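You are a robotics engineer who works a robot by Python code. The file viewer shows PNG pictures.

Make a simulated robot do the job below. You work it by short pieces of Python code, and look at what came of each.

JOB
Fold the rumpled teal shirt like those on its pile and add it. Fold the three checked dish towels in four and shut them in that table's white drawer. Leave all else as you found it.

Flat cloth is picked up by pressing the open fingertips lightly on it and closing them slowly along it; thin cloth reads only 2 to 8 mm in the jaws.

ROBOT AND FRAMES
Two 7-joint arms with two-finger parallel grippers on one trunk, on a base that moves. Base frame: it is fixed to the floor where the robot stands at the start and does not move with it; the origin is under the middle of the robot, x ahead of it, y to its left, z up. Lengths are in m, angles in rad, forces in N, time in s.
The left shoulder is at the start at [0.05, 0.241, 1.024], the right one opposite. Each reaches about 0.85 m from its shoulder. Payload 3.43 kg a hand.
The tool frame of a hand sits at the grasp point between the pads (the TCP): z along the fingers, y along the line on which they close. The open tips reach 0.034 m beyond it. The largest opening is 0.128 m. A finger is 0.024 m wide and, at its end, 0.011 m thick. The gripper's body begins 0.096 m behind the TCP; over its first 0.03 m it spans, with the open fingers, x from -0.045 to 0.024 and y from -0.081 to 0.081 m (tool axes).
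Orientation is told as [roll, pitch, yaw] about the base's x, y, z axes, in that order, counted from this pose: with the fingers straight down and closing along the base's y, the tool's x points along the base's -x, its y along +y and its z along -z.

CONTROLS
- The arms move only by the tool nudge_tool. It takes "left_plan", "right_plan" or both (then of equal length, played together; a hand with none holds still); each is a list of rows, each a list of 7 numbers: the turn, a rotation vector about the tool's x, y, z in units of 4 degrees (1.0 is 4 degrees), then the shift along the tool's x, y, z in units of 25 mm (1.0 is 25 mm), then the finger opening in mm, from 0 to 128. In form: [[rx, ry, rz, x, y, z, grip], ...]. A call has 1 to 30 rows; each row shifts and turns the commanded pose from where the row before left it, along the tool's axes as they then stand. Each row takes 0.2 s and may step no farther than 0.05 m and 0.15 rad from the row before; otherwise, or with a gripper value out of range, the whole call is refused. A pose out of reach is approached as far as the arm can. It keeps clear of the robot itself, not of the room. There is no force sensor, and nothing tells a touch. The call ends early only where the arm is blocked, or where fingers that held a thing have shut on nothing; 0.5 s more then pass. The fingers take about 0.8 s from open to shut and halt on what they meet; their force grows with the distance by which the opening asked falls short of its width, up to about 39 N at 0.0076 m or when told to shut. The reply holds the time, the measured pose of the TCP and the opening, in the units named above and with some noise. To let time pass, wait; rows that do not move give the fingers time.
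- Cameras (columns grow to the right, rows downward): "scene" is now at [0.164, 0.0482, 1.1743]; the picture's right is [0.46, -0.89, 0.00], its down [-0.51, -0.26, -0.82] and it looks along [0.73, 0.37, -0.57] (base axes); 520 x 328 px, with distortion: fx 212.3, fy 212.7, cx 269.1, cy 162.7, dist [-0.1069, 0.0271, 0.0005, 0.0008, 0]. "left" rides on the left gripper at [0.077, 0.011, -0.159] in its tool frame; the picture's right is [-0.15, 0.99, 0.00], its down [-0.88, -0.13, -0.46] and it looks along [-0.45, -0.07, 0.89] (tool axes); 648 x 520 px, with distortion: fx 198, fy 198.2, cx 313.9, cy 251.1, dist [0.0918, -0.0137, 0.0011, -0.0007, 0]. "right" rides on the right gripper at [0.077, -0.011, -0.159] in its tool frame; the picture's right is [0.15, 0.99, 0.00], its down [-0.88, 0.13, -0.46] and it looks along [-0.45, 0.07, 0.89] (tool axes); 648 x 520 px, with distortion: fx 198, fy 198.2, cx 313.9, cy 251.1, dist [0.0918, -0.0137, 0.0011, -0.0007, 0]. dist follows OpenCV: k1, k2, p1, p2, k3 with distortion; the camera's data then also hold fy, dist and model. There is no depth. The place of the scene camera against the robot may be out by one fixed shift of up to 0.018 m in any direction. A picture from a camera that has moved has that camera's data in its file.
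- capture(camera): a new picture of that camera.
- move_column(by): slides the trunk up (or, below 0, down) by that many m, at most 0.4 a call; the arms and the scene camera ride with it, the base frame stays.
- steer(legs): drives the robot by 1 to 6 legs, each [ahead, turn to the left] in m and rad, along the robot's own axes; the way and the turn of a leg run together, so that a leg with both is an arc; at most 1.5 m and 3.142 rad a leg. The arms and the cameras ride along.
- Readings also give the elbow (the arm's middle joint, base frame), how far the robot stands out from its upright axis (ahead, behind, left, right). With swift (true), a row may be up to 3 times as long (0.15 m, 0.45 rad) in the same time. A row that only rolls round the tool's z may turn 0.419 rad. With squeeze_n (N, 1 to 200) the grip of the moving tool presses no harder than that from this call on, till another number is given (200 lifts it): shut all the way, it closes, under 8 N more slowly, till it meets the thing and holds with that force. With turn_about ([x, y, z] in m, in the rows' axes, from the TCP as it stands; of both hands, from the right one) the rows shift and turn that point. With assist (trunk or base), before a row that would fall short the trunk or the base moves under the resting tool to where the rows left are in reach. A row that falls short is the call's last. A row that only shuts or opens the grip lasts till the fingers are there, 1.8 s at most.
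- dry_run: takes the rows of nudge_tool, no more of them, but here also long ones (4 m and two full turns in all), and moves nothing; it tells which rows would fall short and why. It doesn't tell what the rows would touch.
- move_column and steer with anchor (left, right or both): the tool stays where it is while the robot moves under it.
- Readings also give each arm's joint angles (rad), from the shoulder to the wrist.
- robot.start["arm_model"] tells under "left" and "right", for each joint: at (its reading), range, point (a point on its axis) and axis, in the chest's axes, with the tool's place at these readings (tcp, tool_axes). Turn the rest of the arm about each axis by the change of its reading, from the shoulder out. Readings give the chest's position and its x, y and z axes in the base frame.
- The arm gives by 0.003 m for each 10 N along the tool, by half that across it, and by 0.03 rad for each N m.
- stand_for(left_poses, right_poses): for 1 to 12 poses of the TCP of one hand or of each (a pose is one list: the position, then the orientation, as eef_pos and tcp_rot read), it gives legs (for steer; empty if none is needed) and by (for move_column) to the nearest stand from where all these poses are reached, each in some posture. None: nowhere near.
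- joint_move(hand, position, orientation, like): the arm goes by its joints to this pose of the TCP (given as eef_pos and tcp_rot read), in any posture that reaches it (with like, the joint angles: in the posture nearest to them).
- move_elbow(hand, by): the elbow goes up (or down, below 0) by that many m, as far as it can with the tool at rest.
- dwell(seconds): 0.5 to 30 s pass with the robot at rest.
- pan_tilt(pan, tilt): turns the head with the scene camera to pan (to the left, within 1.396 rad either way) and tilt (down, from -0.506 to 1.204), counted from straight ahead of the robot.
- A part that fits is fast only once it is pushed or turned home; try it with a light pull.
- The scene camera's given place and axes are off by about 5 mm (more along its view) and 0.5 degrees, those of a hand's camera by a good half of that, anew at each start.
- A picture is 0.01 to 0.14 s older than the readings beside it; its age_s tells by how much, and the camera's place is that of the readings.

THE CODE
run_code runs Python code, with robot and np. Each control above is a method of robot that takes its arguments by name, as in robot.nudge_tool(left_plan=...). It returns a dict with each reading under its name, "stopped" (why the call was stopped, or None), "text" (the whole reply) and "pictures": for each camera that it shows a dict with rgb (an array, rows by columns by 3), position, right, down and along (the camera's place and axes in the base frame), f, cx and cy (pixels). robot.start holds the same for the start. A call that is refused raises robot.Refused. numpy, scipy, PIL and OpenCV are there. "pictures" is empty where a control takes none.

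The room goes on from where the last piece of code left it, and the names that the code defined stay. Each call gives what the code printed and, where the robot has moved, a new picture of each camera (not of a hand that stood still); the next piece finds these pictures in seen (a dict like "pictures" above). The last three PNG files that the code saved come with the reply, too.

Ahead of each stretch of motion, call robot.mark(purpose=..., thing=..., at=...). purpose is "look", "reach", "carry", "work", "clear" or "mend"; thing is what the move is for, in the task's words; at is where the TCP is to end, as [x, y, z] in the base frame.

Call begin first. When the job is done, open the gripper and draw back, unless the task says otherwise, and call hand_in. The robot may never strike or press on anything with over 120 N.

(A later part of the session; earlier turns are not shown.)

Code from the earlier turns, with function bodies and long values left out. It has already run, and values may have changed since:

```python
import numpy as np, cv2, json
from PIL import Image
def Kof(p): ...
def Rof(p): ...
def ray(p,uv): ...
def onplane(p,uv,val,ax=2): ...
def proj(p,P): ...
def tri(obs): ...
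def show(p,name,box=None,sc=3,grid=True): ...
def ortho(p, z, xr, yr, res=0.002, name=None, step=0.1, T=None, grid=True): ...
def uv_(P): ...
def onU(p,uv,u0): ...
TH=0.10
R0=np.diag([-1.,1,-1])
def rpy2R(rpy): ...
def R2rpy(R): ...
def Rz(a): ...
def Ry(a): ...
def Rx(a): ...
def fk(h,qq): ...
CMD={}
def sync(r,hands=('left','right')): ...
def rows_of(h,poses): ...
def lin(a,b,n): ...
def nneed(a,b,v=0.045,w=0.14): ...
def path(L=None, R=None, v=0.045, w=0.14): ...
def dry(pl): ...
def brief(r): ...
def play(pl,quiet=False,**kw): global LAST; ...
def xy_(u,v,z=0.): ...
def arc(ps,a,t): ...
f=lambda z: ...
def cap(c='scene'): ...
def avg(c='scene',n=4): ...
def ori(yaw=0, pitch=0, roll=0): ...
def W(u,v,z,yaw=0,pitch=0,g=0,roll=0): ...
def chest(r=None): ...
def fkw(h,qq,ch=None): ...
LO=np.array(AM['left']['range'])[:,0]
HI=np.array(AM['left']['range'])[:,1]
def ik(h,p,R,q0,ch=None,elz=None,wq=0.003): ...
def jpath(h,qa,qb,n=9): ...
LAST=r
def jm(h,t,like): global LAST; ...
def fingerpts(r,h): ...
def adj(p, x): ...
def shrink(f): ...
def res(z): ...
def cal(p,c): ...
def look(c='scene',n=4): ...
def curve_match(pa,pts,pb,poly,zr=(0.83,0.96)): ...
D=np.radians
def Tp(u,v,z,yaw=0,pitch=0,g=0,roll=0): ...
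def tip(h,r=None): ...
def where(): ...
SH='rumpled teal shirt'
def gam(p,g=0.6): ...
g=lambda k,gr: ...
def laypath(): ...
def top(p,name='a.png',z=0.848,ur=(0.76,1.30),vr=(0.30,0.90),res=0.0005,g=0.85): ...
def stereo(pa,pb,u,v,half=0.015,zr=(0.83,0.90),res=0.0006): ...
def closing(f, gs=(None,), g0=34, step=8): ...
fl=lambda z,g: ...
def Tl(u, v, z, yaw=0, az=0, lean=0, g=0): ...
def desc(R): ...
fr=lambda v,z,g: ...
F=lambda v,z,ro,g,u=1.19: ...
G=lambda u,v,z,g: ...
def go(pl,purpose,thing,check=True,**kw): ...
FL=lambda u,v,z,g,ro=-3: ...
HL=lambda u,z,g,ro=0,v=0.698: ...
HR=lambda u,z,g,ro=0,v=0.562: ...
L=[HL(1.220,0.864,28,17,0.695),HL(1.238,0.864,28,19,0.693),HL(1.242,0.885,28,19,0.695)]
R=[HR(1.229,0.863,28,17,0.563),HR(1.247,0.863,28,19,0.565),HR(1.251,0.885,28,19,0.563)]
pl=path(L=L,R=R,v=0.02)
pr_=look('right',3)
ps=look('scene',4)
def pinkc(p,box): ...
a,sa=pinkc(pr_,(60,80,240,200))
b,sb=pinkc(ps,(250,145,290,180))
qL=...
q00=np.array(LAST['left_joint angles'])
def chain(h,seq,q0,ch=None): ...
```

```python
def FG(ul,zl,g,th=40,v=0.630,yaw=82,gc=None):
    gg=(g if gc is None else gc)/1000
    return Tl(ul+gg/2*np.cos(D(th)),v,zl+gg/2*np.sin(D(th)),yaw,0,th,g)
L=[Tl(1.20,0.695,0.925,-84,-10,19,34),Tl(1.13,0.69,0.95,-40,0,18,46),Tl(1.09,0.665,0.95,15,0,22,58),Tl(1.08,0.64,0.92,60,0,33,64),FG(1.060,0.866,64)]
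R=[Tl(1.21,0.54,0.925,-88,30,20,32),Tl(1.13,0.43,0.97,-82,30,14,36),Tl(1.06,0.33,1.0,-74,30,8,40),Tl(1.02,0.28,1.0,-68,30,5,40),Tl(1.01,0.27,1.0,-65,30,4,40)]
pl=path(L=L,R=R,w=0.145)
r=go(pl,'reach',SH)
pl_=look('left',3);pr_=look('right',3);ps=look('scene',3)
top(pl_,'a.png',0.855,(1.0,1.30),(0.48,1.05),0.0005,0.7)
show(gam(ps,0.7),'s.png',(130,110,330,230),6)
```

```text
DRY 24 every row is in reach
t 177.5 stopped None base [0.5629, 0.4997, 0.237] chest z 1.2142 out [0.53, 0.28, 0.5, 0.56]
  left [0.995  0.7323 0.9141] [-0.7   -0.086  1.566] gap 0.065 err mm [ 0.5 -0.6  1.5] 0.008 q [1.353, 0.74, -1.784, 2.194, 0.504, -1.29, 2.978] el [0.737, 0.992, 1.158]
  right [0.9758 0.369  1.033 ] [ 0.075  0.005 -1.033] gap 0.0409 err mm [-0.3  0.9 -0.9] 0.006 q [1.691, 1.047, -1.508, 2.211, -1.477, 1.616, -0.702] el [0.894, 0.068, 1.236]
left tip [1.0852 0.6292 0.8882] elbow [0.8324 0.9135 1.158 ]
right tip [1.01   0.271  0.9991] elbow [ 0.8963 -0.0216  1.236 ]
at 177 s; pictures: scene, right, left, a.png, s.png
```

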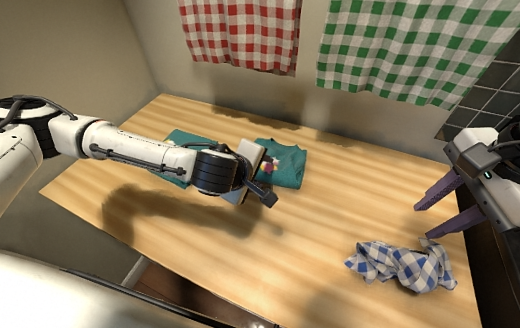

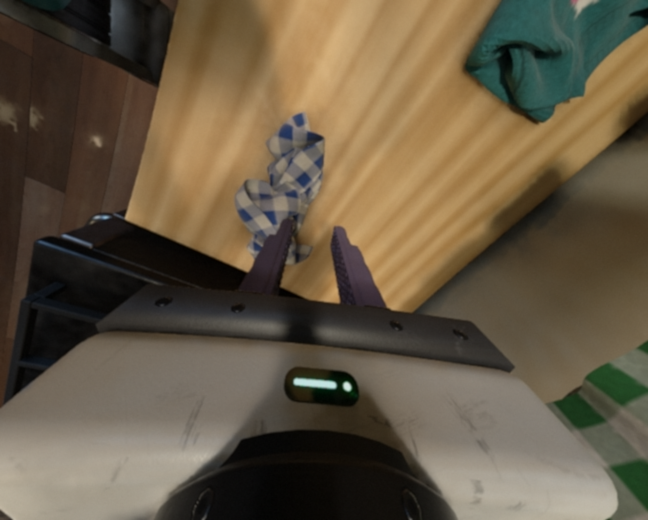

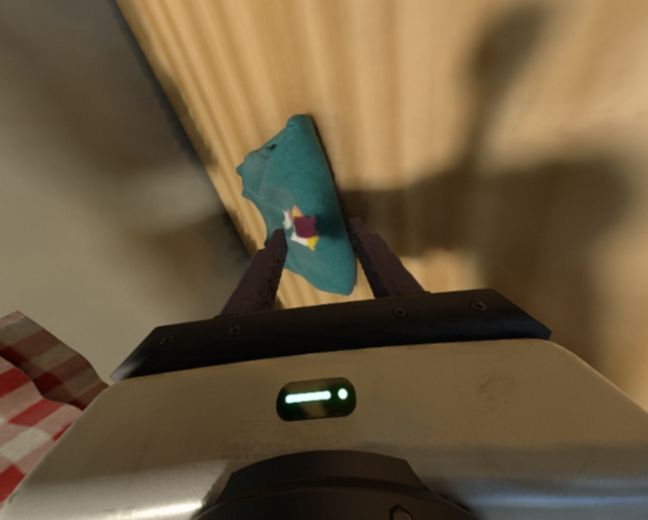

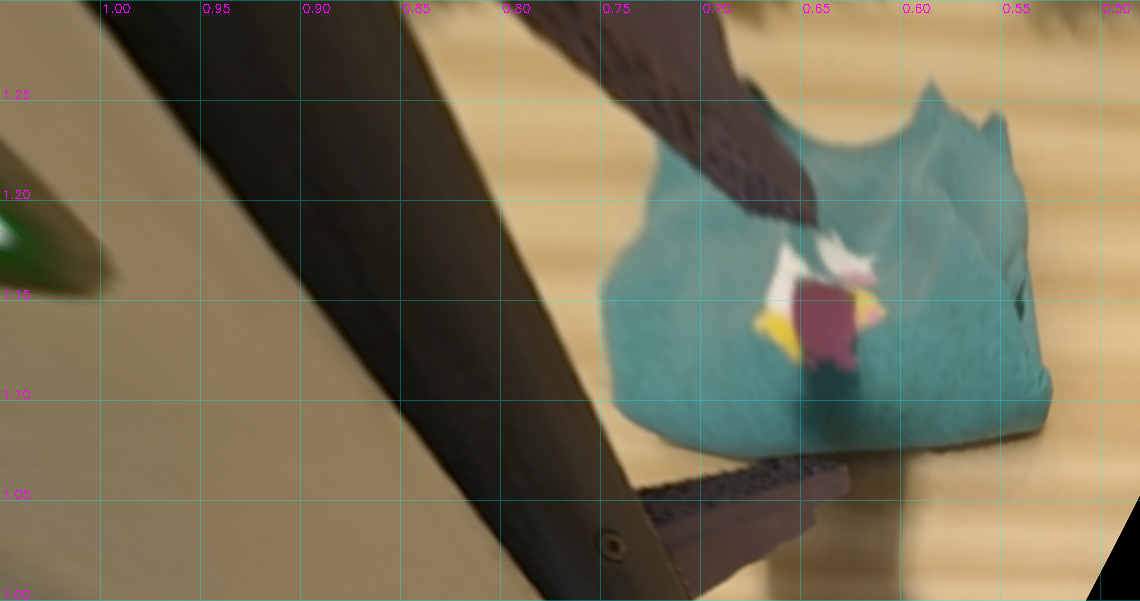

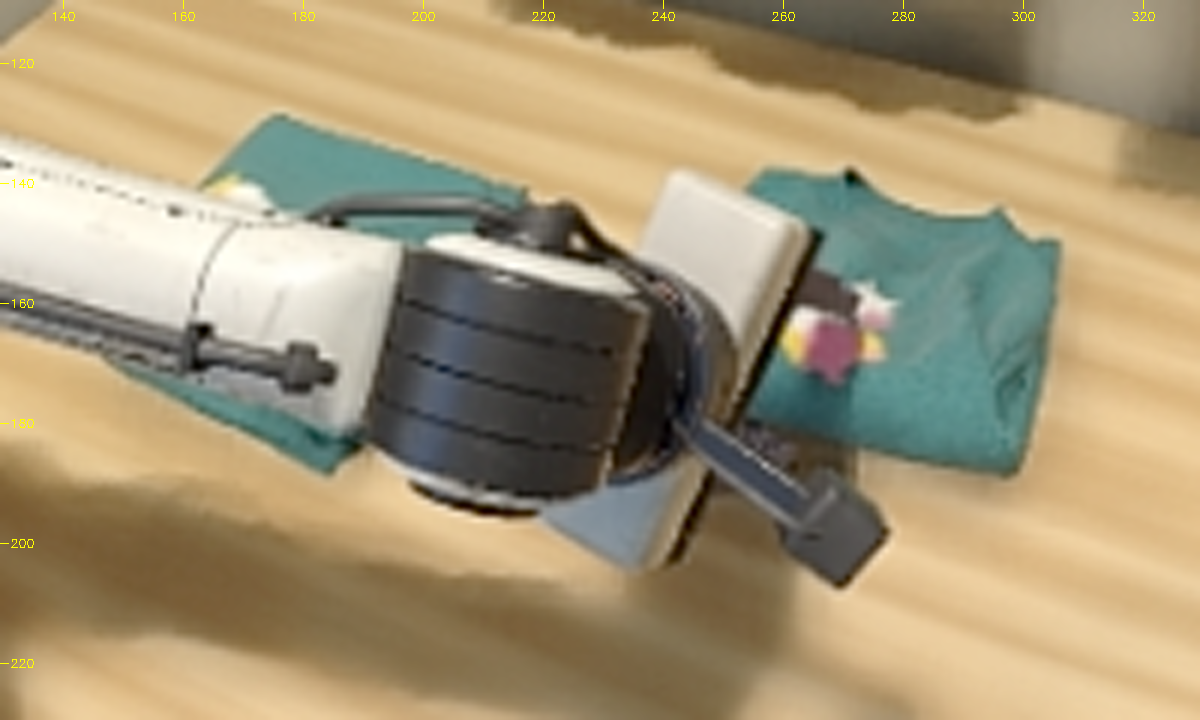

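```python
zi=0.8468
L=[FG(1.069,zi,64),FG(1.078,zi,52),FG(1.088,zi,40),FG(1.097,zi,28),FG(1.104,zi,18),FG(1.109,zi,0,gc=10),FG(1.109,zi,0,gc=10)]
pl=path(L=L)
r=go(pl,'reach',SH)
pl_=look('left',3)
show(gam(pl_,0.7),'a.png',(200,80,440,320),4)
```

```text
DRY 7 every row is in reach
t 179.6 stopped None base [0.5629, 0.4997, 0.237] chest z 1.2135 out [0.54, 0.28, 0.48, 0.56]
  left [1.0234 0.7345 0.8804] [-0.702 -0.087  1.564] gap 0.0107 err mm [ 0.8 -1.3  4.3] 0.009 q [1.105, 0.705, -1.576, 2.039, 0.421, -1.26, 2.806] el [0.727, 0.98, 1.1019]
  right [0.9755 0.3688 1.0331] [ 0.075  0.005 -1.035] gap 0.0409 err mm [-0.6  0.7 -0.8] 0.006 q [1.693, 1.047, -1.508, 2.211, -1.475, 1.616, -0.7] el [0.894, 0.068, 1.236]
left tip [1.1137 0.6286 0.8545] elbow [0.8212 0.9025 1.1019]
right tip [1.0097 0.2708 0.9992] elbow [ 0.8963 -0.0216  1.236 ]
at 181 s; pictures: scene, left, a.png
```

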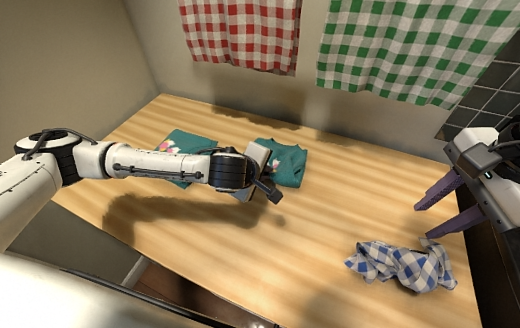

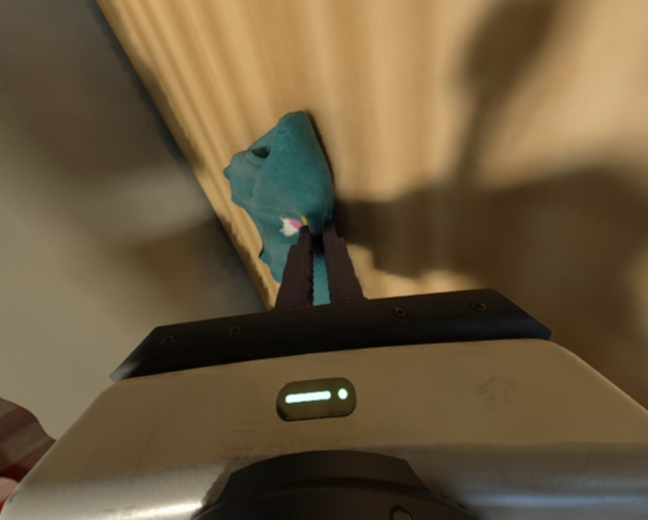

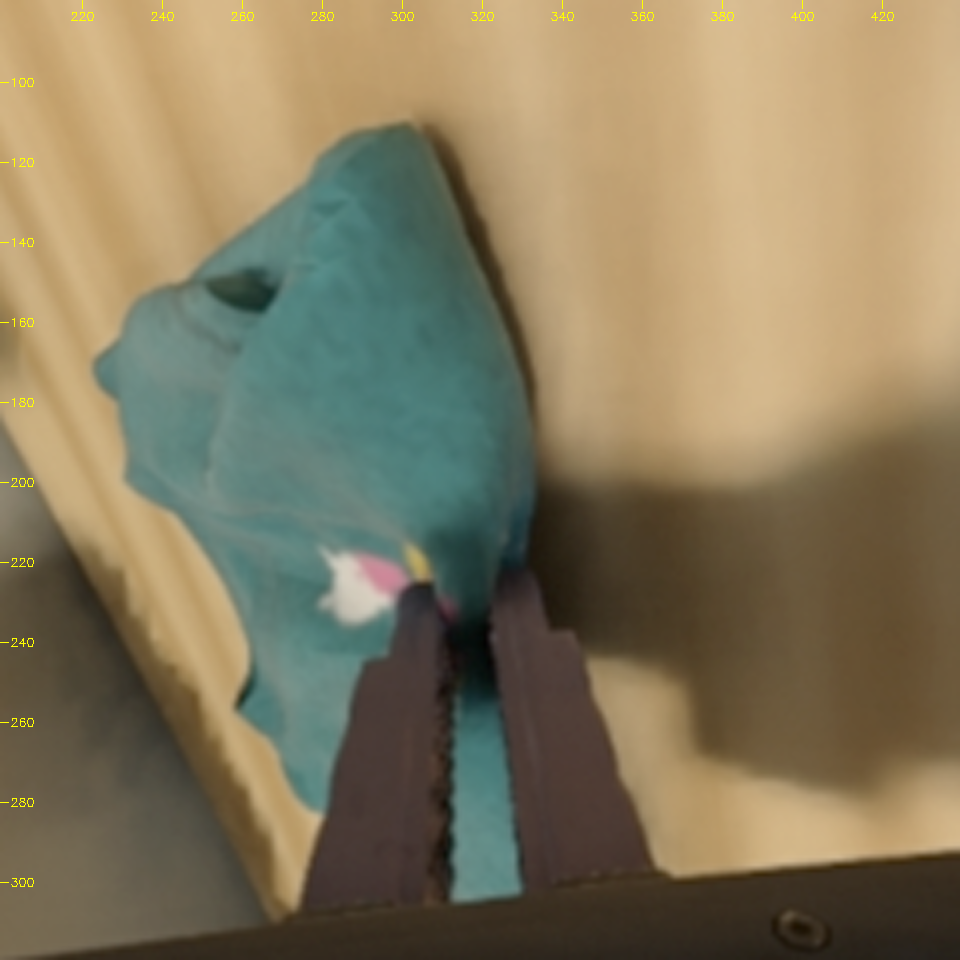

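```python
def SG(u,v,z,turn,lean,g=0,pit=0):
    # turn: degrees clockwise from the pick-up heading
    R=Rz(TH)@Rz(D(-turn))@Ry(-D(lean))@Rx(D(pit))@Rz(D(82))@R0
    return (xy_(u,v,z)-0.034*R[:,2],R,g)
print(desc(SG(1,1,1,0,40)[1]),desc(CMD['left'][1]),desc(SG(1,1,1,90,30,0,10)[1]))
L=[SG(1.105,0.632,0.885,3,40),SG(1.09,0.655,0.94,20,38),SG(1.08,0.69,0.985,42,35)]
pl=path(L=L,v=0.03,w=0.11)
r=go(pl,'carry',SH)
pl_=look('left',3);ps=look('scene',3);pr_=look('right',2)
show(gam(pl_,0.7),'a.png',(140,40,480,340),3)
show(gam(ps,0.7),'s.png',(130,60,330,210),6)
show(gam(pr_,0.7),'b.png',(420,0,648,160),4)
```

```text
[82. -0. 40.] [82. -0. 40.] [ -5.3 -70.6  31.5]
DRY 9 every row is in reach
t 186.8 stopped None base [0.5629, 0.4997, 0.237] chest z 1.2149 out [0.52, 0.28, 0.58, 0.56]
  left [0.9909 0.8064 1.0145] [-0.609 -0.077  0.824] gap 0.0104 err mm [0.9 0.5 1.6] 0.004 q [1.386, 1.15, -1.377, 2.028, 1.518, -1.012, 1.429] el [0.628, 1.048, 1.192]
  right [0.9759 0.369  1.0328] [ 0.075  0.005 -1.035] gap 0.0409 err mm [-0.2  0.9 -1.1] 0.006 q [1.689, 1.047, -1.51, 2.211, -1.478, 1.614, -0.7] el [0.894, 0.067, 1.237]
left tip [1.0809 0.6903 0.9867] elbow [0.7295 0.9801 1.192 ]
right tip [1.0101 0.271  0.9989] elbow [ 0.8962 -0.0226  1.237 ]
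at 188 s; pictures: scene, left, a.png, s.png, b.png
```

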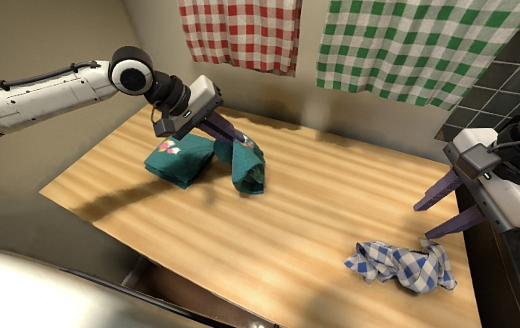

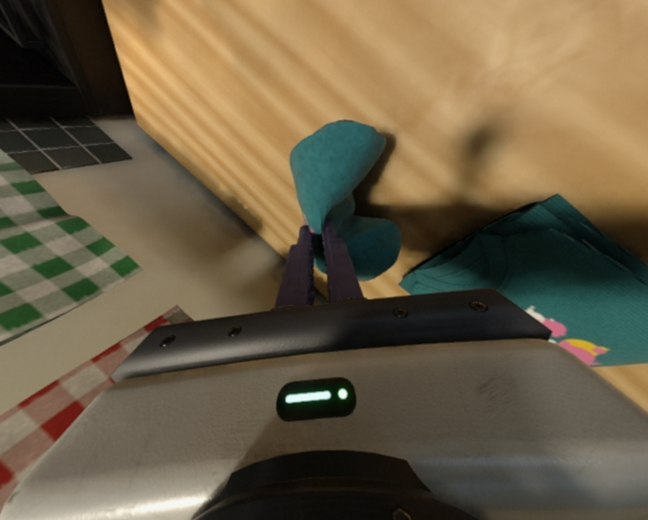

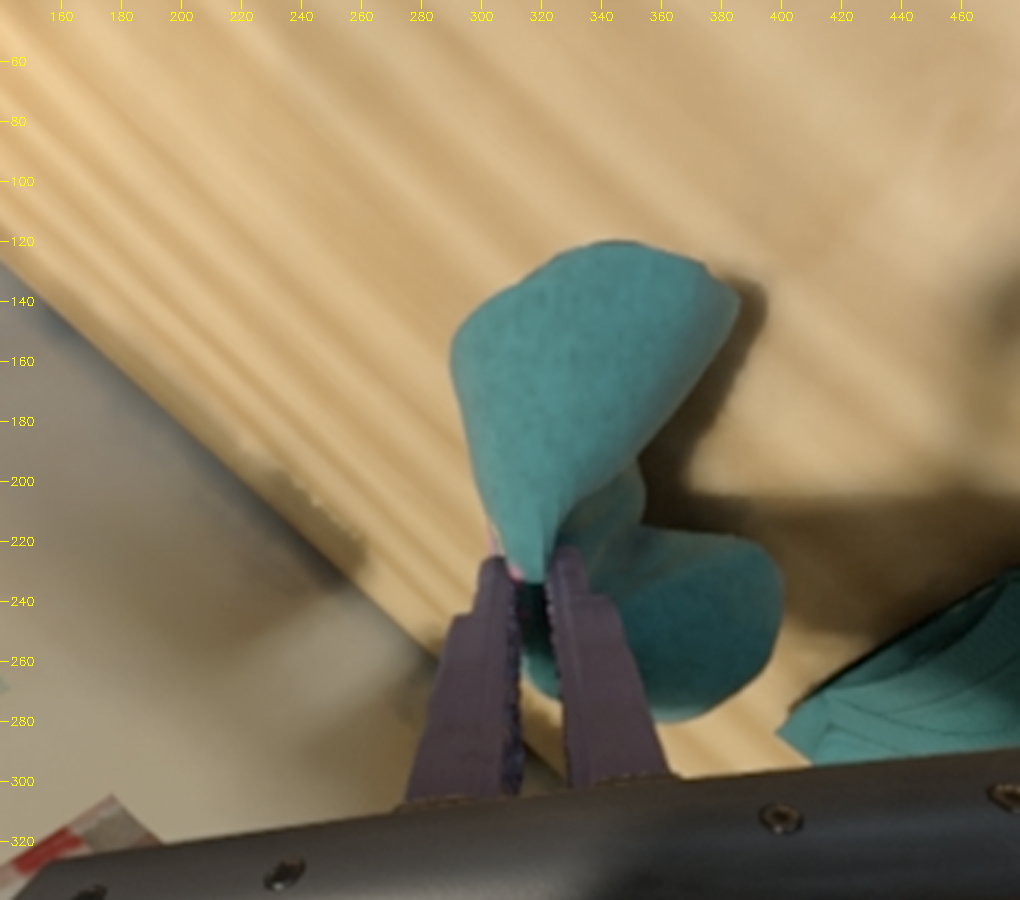

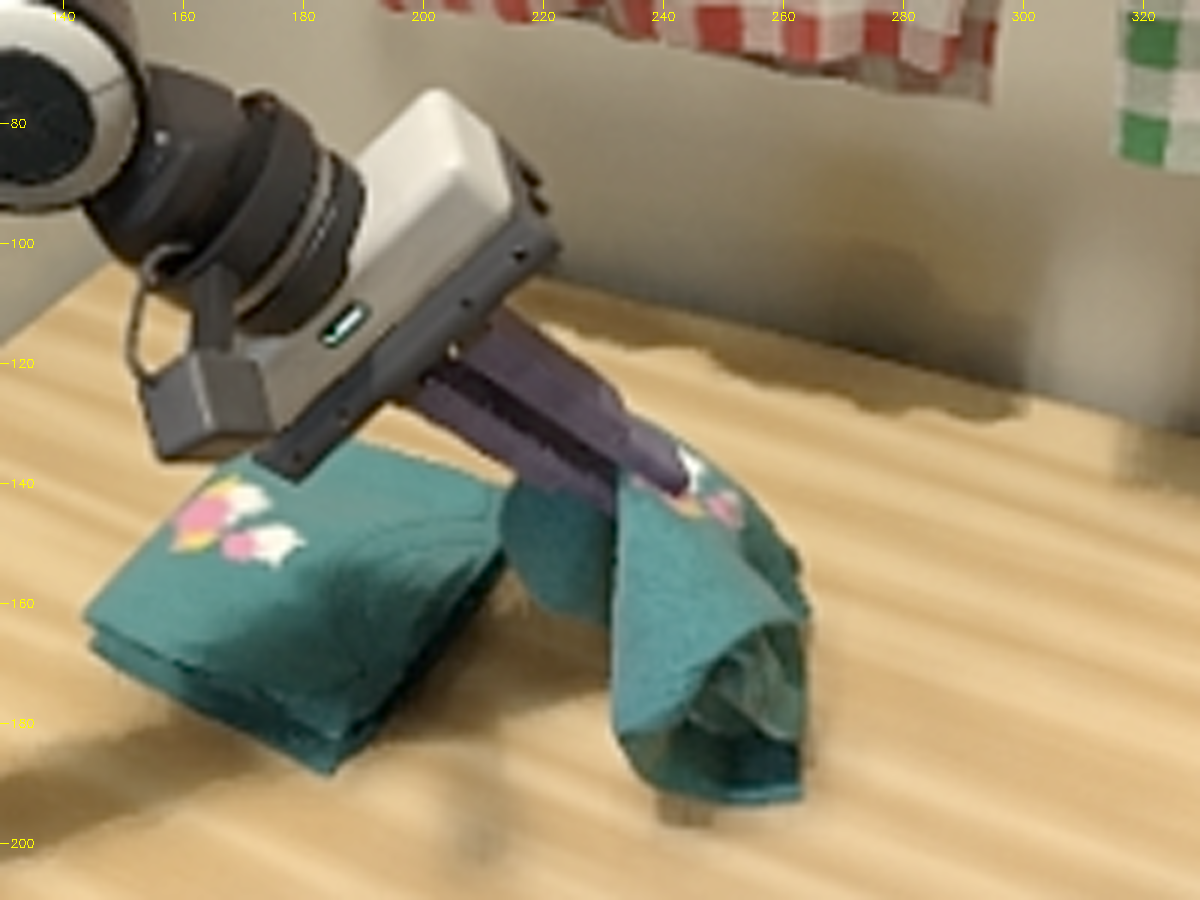

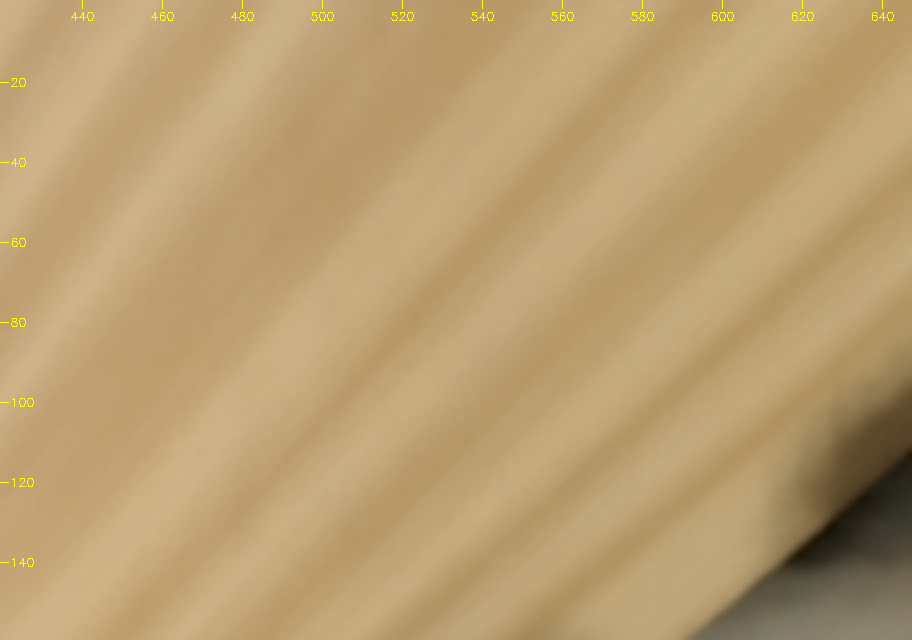

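```python
a,sa=pinkc(pl_,(500,300,640,370));b,sb=pinkc(ps,(150,135,185,160));print(a,sa,b,sb)
ims=[]
for z in (0.875,0.89):
    ims.append(np.hstack([top(pl_,None,z,(0.93,1.2),(0.77,1.05),0.0005,0.55),top(ps,None,z,(0.93,1.2),(0.77,1.05),0.0005,0.7)]))
Image.fromarray(np.vstack(ims)).save('a.png')
show(gam(pl_,0.5),'b.png',(380,170,648,380),4)
```

```text
[array([578.5189, 352.7526]), array([554.232, 327.272])] [291 250] [array([163.3871, 145.3226]), array([169.6364, 150.0909])] [31 11]
at 188 s; pictures: a.png, b.png
```

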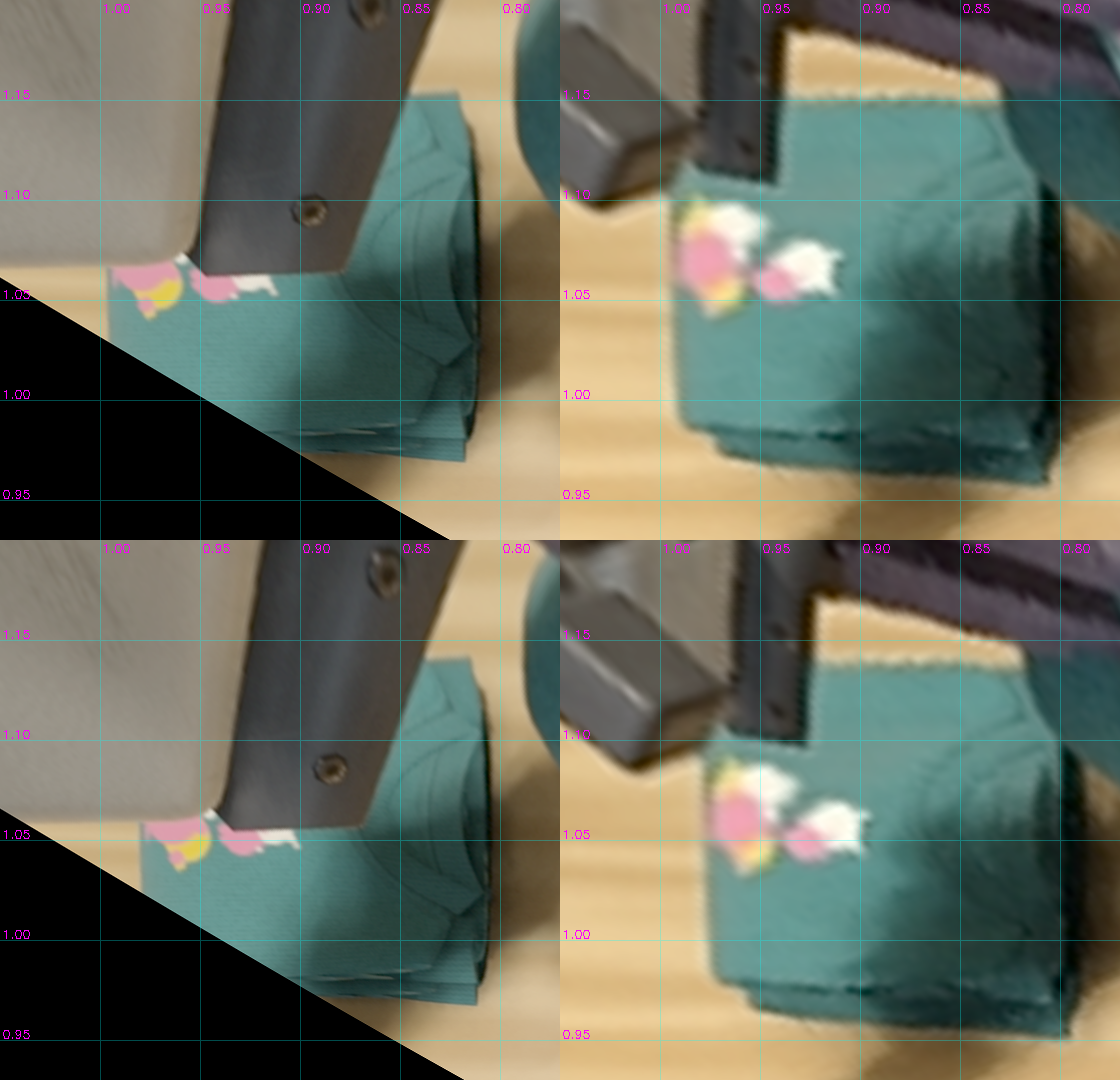

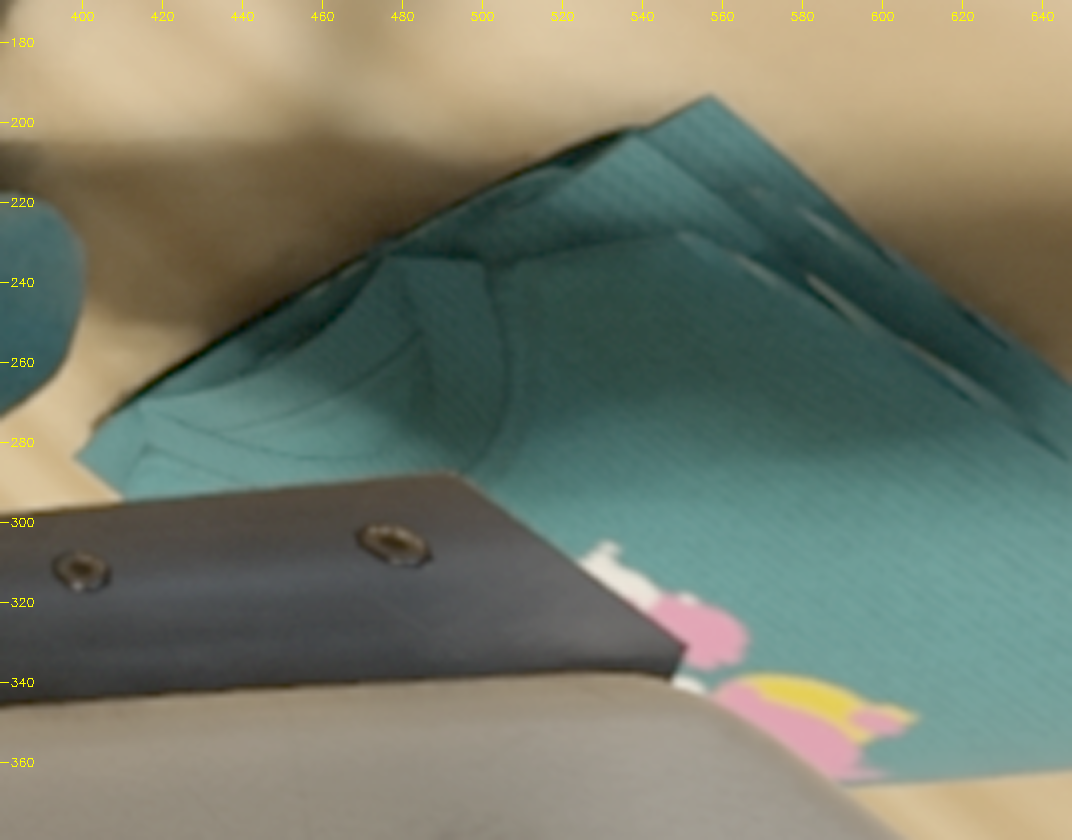

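```python
L=[SG(1.075,0.74,1.03,62,25),SG(1.072,0.80,1.04,82,14),SG(1.072,0.825,1.035,90,10)]
pl=path(L=L,v=0.03,w=0.11)
r=go(pl,'carry',SH)
pl_=look('left',3);ps=look('scene',3)
show(gam(pl_,0.6),'a.png',(140,40,480,340),3)
show(gam(ps,0.7),'s.png',(110,60,310,210),6)
```

```text
DRY 10 every row is in reach
t 190.9 stopped None base [0.5629, 0.4997, 0.237] chest z 1.2144 out [0.56, 0.28, 0.54, 0.56]
  left [0.9843 0.9342 1.0697] [-0.173 -0.026 -0.033] gap 0.0099 err mm [0.6 0.4 1.2] 0.005 q [1.634, 0.934, -1.384, 1.41, 1.737, -1.747, 0.241] el [0.692, 1.025, 1.231]
  right [0.9759 0.369  1.033 ] [ 0.075  0.005 -1.035] gap 0.0409 err mm [-0.2  0.9 -0.9] 0.006 q [1.691, 1.047, -1.508, 2.211, -1.477, 1.616, -0.7] el [0.894, 0.068, 1.236]
left tip [1.0727 0.8254 1.0362] elbow [0.7909 0.9508 1.231 ]
right tip [1.0101 0.271  0.9991] elbow [ 0.8963 -0.0216  1.236 ]
at 192 s; pictures: scene, left, a.png, s.png
```

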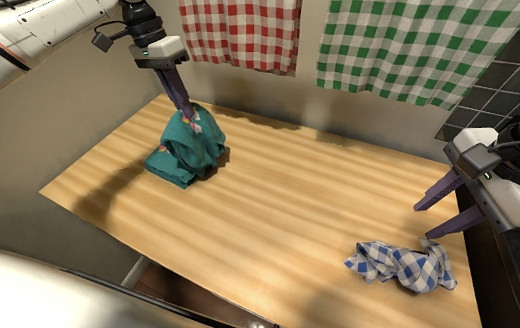

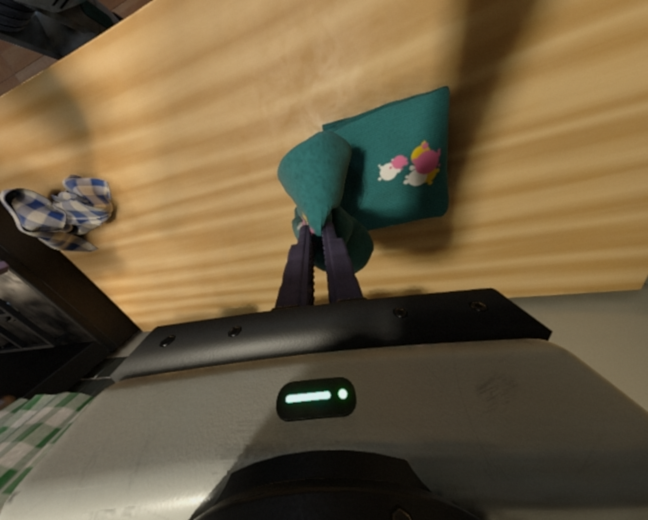

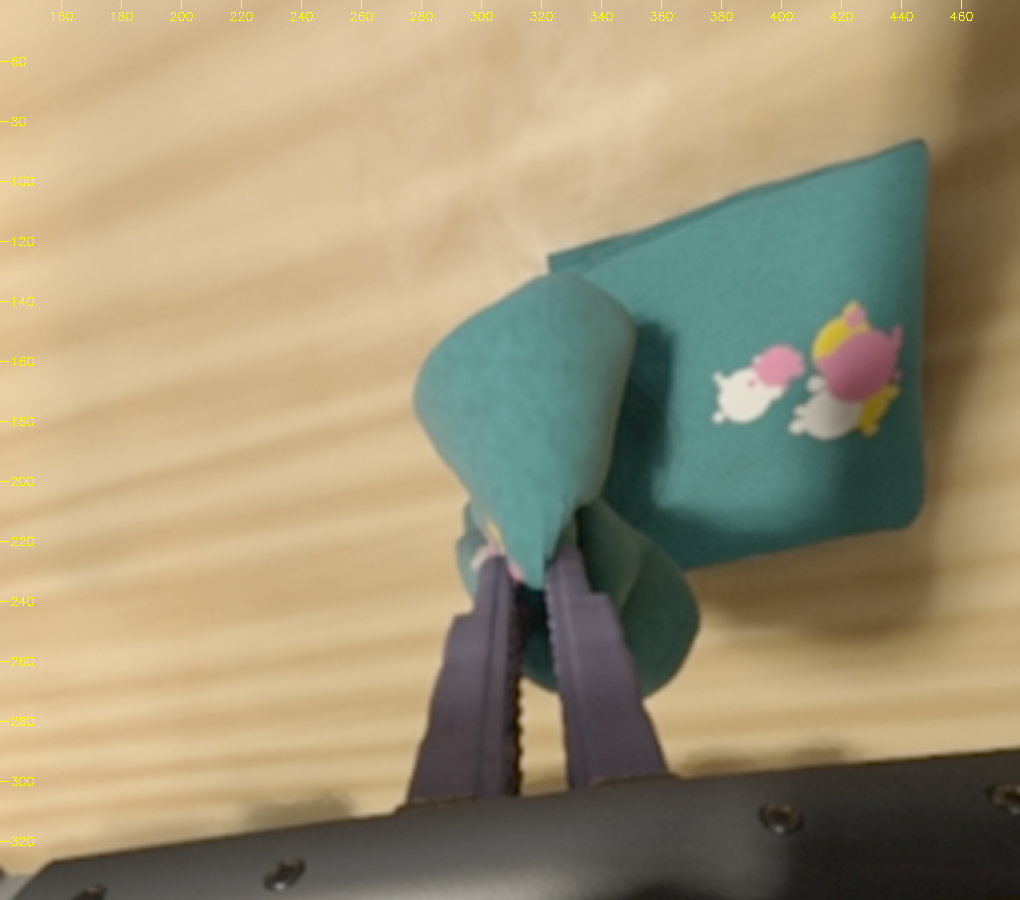

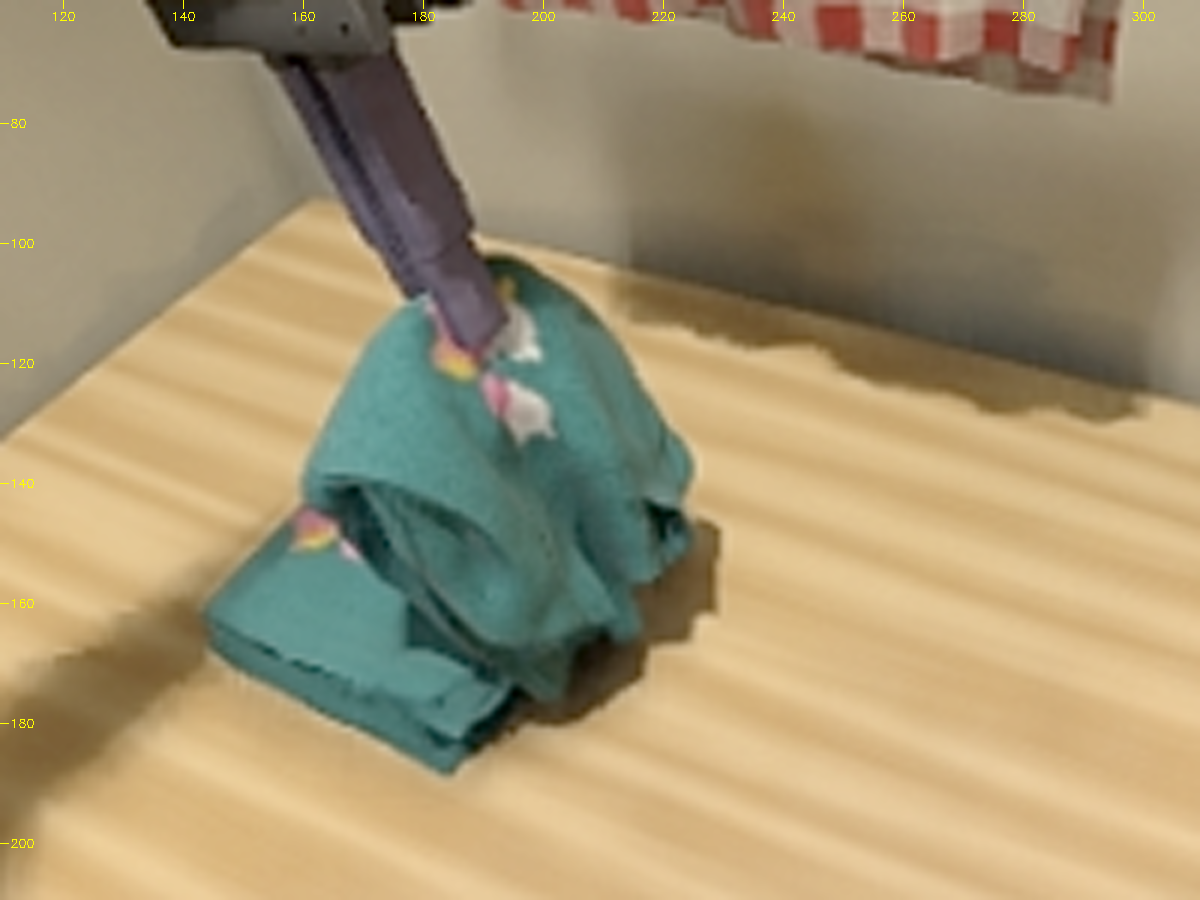

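```python
L=[SG(1.075,0.838,1.008,90,12),SG(1.078,0.866,0.978,90,17,0,2),SG(1.076,0.897,0.948,90,23,0,5)]
pl=path(L=L,v=0.022,w=0.08)
r=go(pl,'carry',SH)
pl_=look('left',3);ps=look('scene',3)
top(pl_,'a.png',0.89,(0.93,1.2),(0.75,1.05),0.0004,0.55)
show(gam(ps,0.7),'s.png',(110,60,310,210),6)
```

```text
DRY 7 every row is in reach
t 194.3 stopped None base [0.5629, 0.4997, 0.237] chest z 1.2144 out [0.57, 0.28, 0.56, 0.56]
  left [0.9776 1.0136 0.9802] [-0.389 -0.14   0.005] gap 0.0099 err mm [0.8 0.8 1. ] 0.006 q [1.379, 1.065, -1.321, 1.173, 1.859, -1.531, -0.166] el [0.653, 1.041, 1.187]
  right [0.9759 0.3689 1.0329] [ 0.075  0.005 -1.035] gap 0.0409 err mm [-0.2  0.8 -1. ] 0.006 q [1.691, 1.047, -1.508, 2.211, -1.477, 1.614, -0.7] el [0.894, 0.067, 1.236]
left tip [1.0771 0.8977 0.949 ] elbow [0.7537 0.9706 1.187 ]
right tip [1.0101 0.2709 0.999 ] elbow [ 0.8962 -0.0226  1.236 ]
at 195 s; pictures: scene, left, a.png, s.png
```

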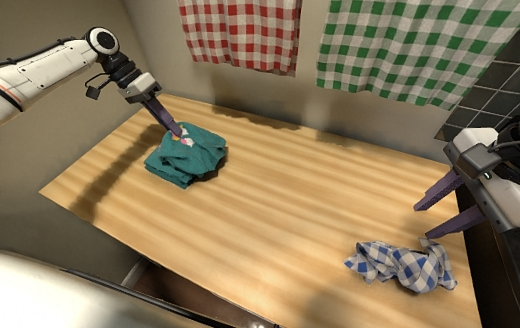

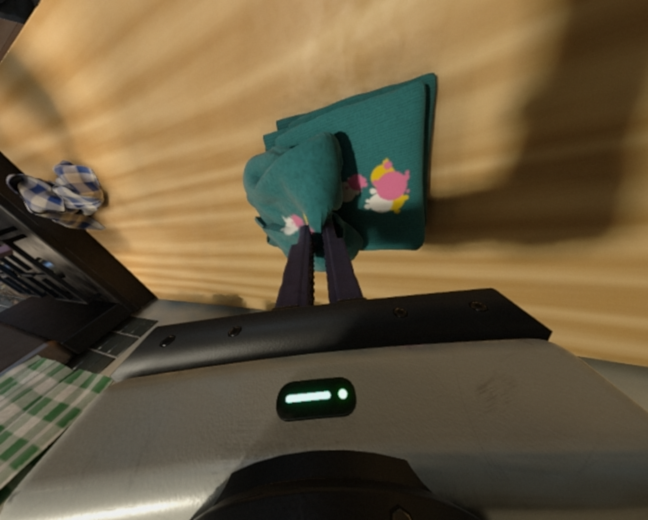

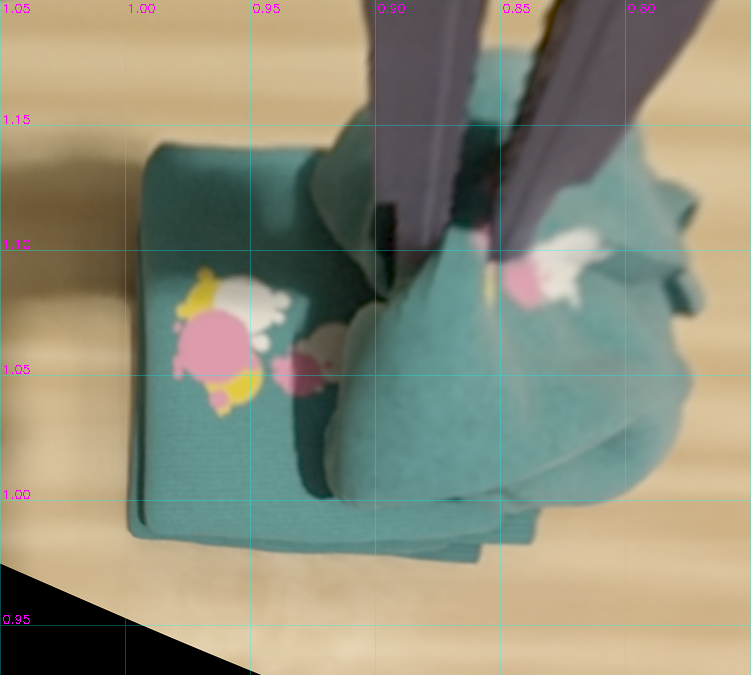

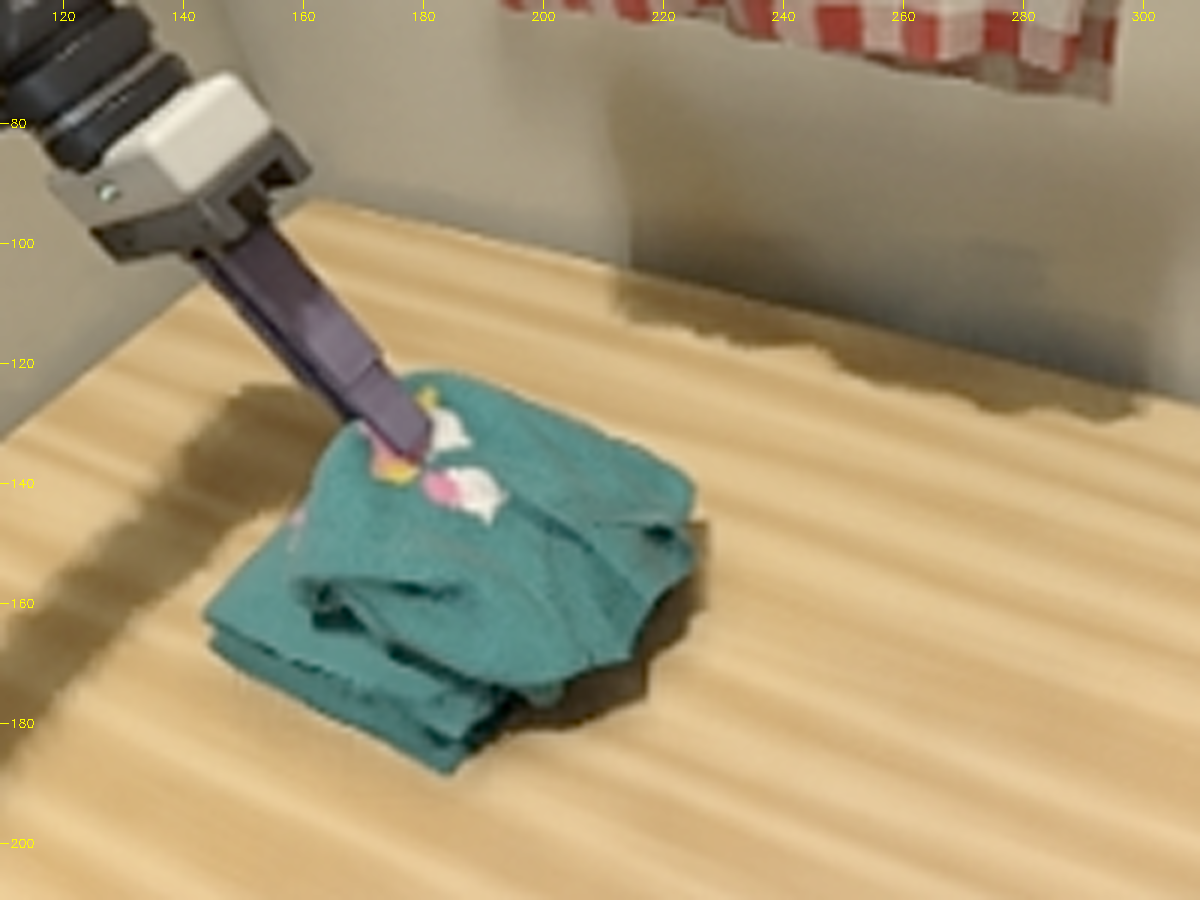

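```python
L=[SG(1.070,0.925,0.930,90,27,0,7),SG(1.066,0.950,0.912,90,31,0,10),SG(1.066,0.964,0.900,90,33,0,11)]
pl=path(L=L,v=0.02,w=0.08)
r=go(pl,'carry',SH)
pl_=look('left',3);ps=look('scene',3)
top(pl_,'a.png',0.89,(0.93,1.2),(0.75,1.05),0.0004,0.55)
show(gam(ps,0.7),'s.png',(110,80,270,210),7)
```

```text
DRY 5 every row is in reach
t 196.2 stopped None base [0.5629, 0.4996, 0.237] chest z 1.2146 out [0.56, 0.28, 0.66, 0.56]
  left [0.9585 1.0792 0.9345] [-0.579 -0.251  0.087] gap 0.0104 err mm [ 2.3 -3.8  6.5] 0.023 q [1.211, 1.045, -1.232, 0.775, 2.054, -1.529, -0.567] el [0.652, 1.037, 1.16]
  right [0.9755 0.3677 1.0329] [ 0.077  0.005 -1.035] gap 0.0409 err mm [-0.6 -0.4 -1. ] 0.008 q [1.691, 1.047, -1.51, 2.211, -1.478, 1.614, -0.7] el [0.894, 0.067, 1.236]
left tip [1.0683 0.9594 0.9069] elbow [0.7523 0.9667 1.16  ]
right tip [1.0096 0.2697 0.999 ] elbow [ 0.8962 -0.0226  1.236 ]
at 199 s; pictures: scene, left, a.png, s.png
```

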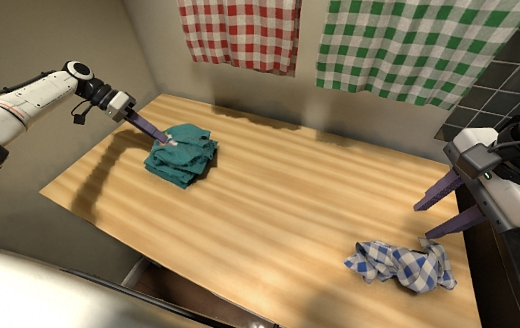

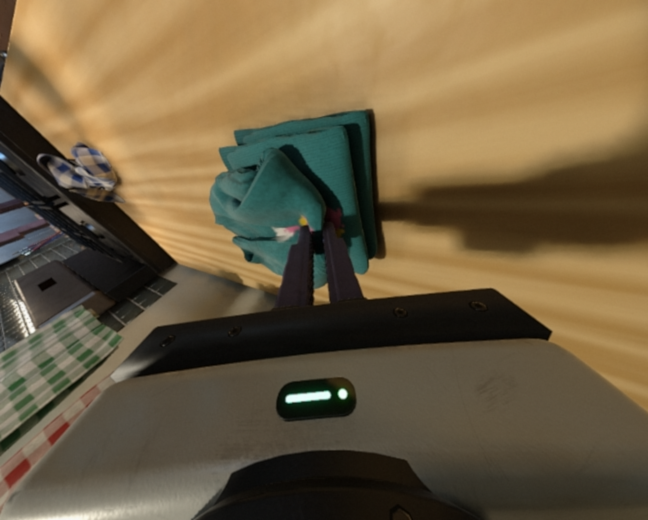

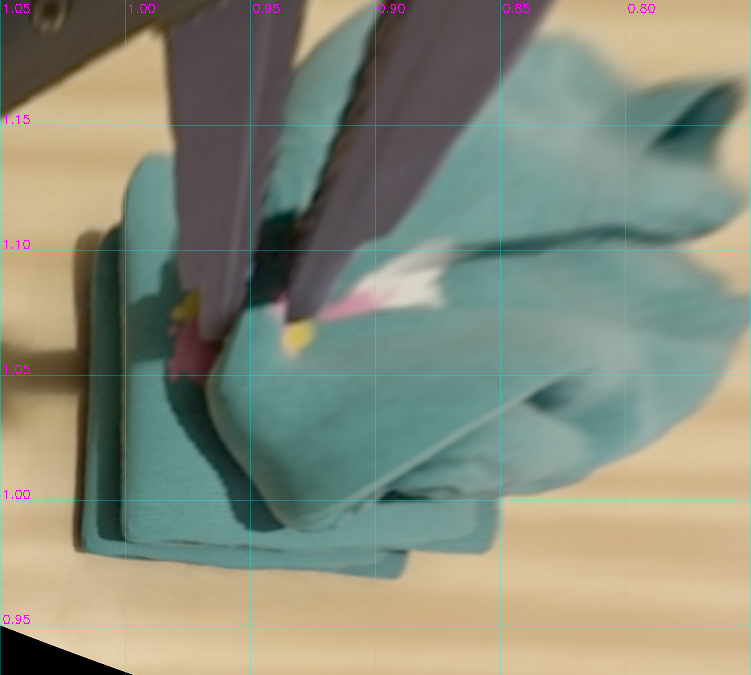

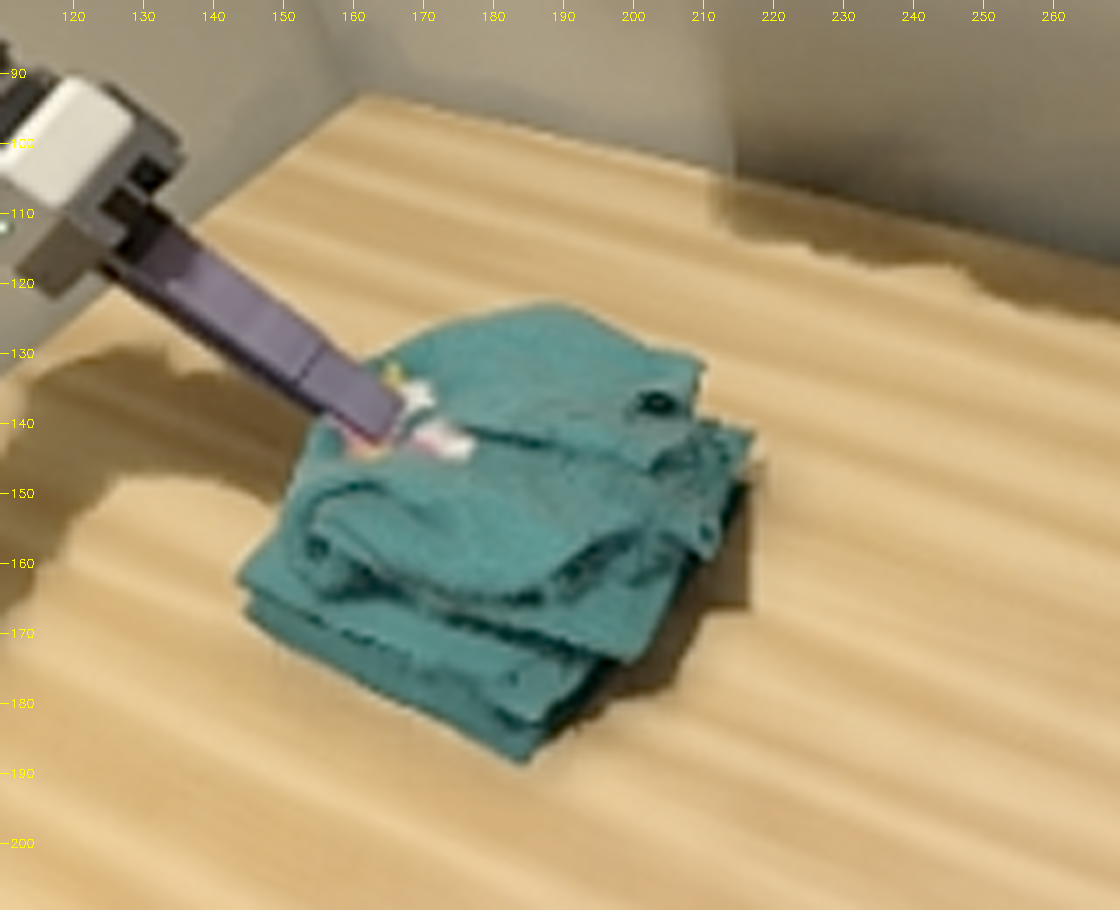

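```python
L=[SG(1.066,0.966,0.915,90,33,0,11),SG(1.064,0.980,0.914,90,33,0,12)]
pl=path(L=L,v=0.016,w=0.08)
r=go(pl,'carry',SH)
pl_=look('left',3);ps=look('scene',3)
show(gam(pl_,0.55),'a.png',(190,90,410,310),5)
show(gam(ps,0.7),'s.png',(110,80,270,210),7)
```

```text
DRY 2 every row is in reach
t 199.6 stopped None base [0.5629, 0.4997, 0.237] chest z 1.2143 out [0.56, 0.28, 0.68, 0.56]
  left [0.9534 1.0985 0.9427] [-0.564 -0.253  0.094] gap 0.0099 err mm [ 1.4 -0.1  0.8] 0.004 q [1.239, 1.042, -1.222, 0.712, 2.026, -1.567, -0.597] el [0.654, 1.037, 1.165]
  right [0.9759 0.3689 1.0332] [ 0.075  0.005 -1.035] gap 0.0409 err mm [-0.2  0.8 -0.7] 0.006 q [1.691, 1.047, -1.508, 2.211, -1.477, 1.616, -0.7] el [0.894, 0.068, 1.236]
left tip [1.0654 0.9796 0.9149] elbow [0.7543 0.9665 1.165 ]
right tip [1.0101 0.2709 0.9993] elbow [ 0.8963 -0.0216  1.236 ]
at 203 s; pictures: scene, left, a.png, s.png
```

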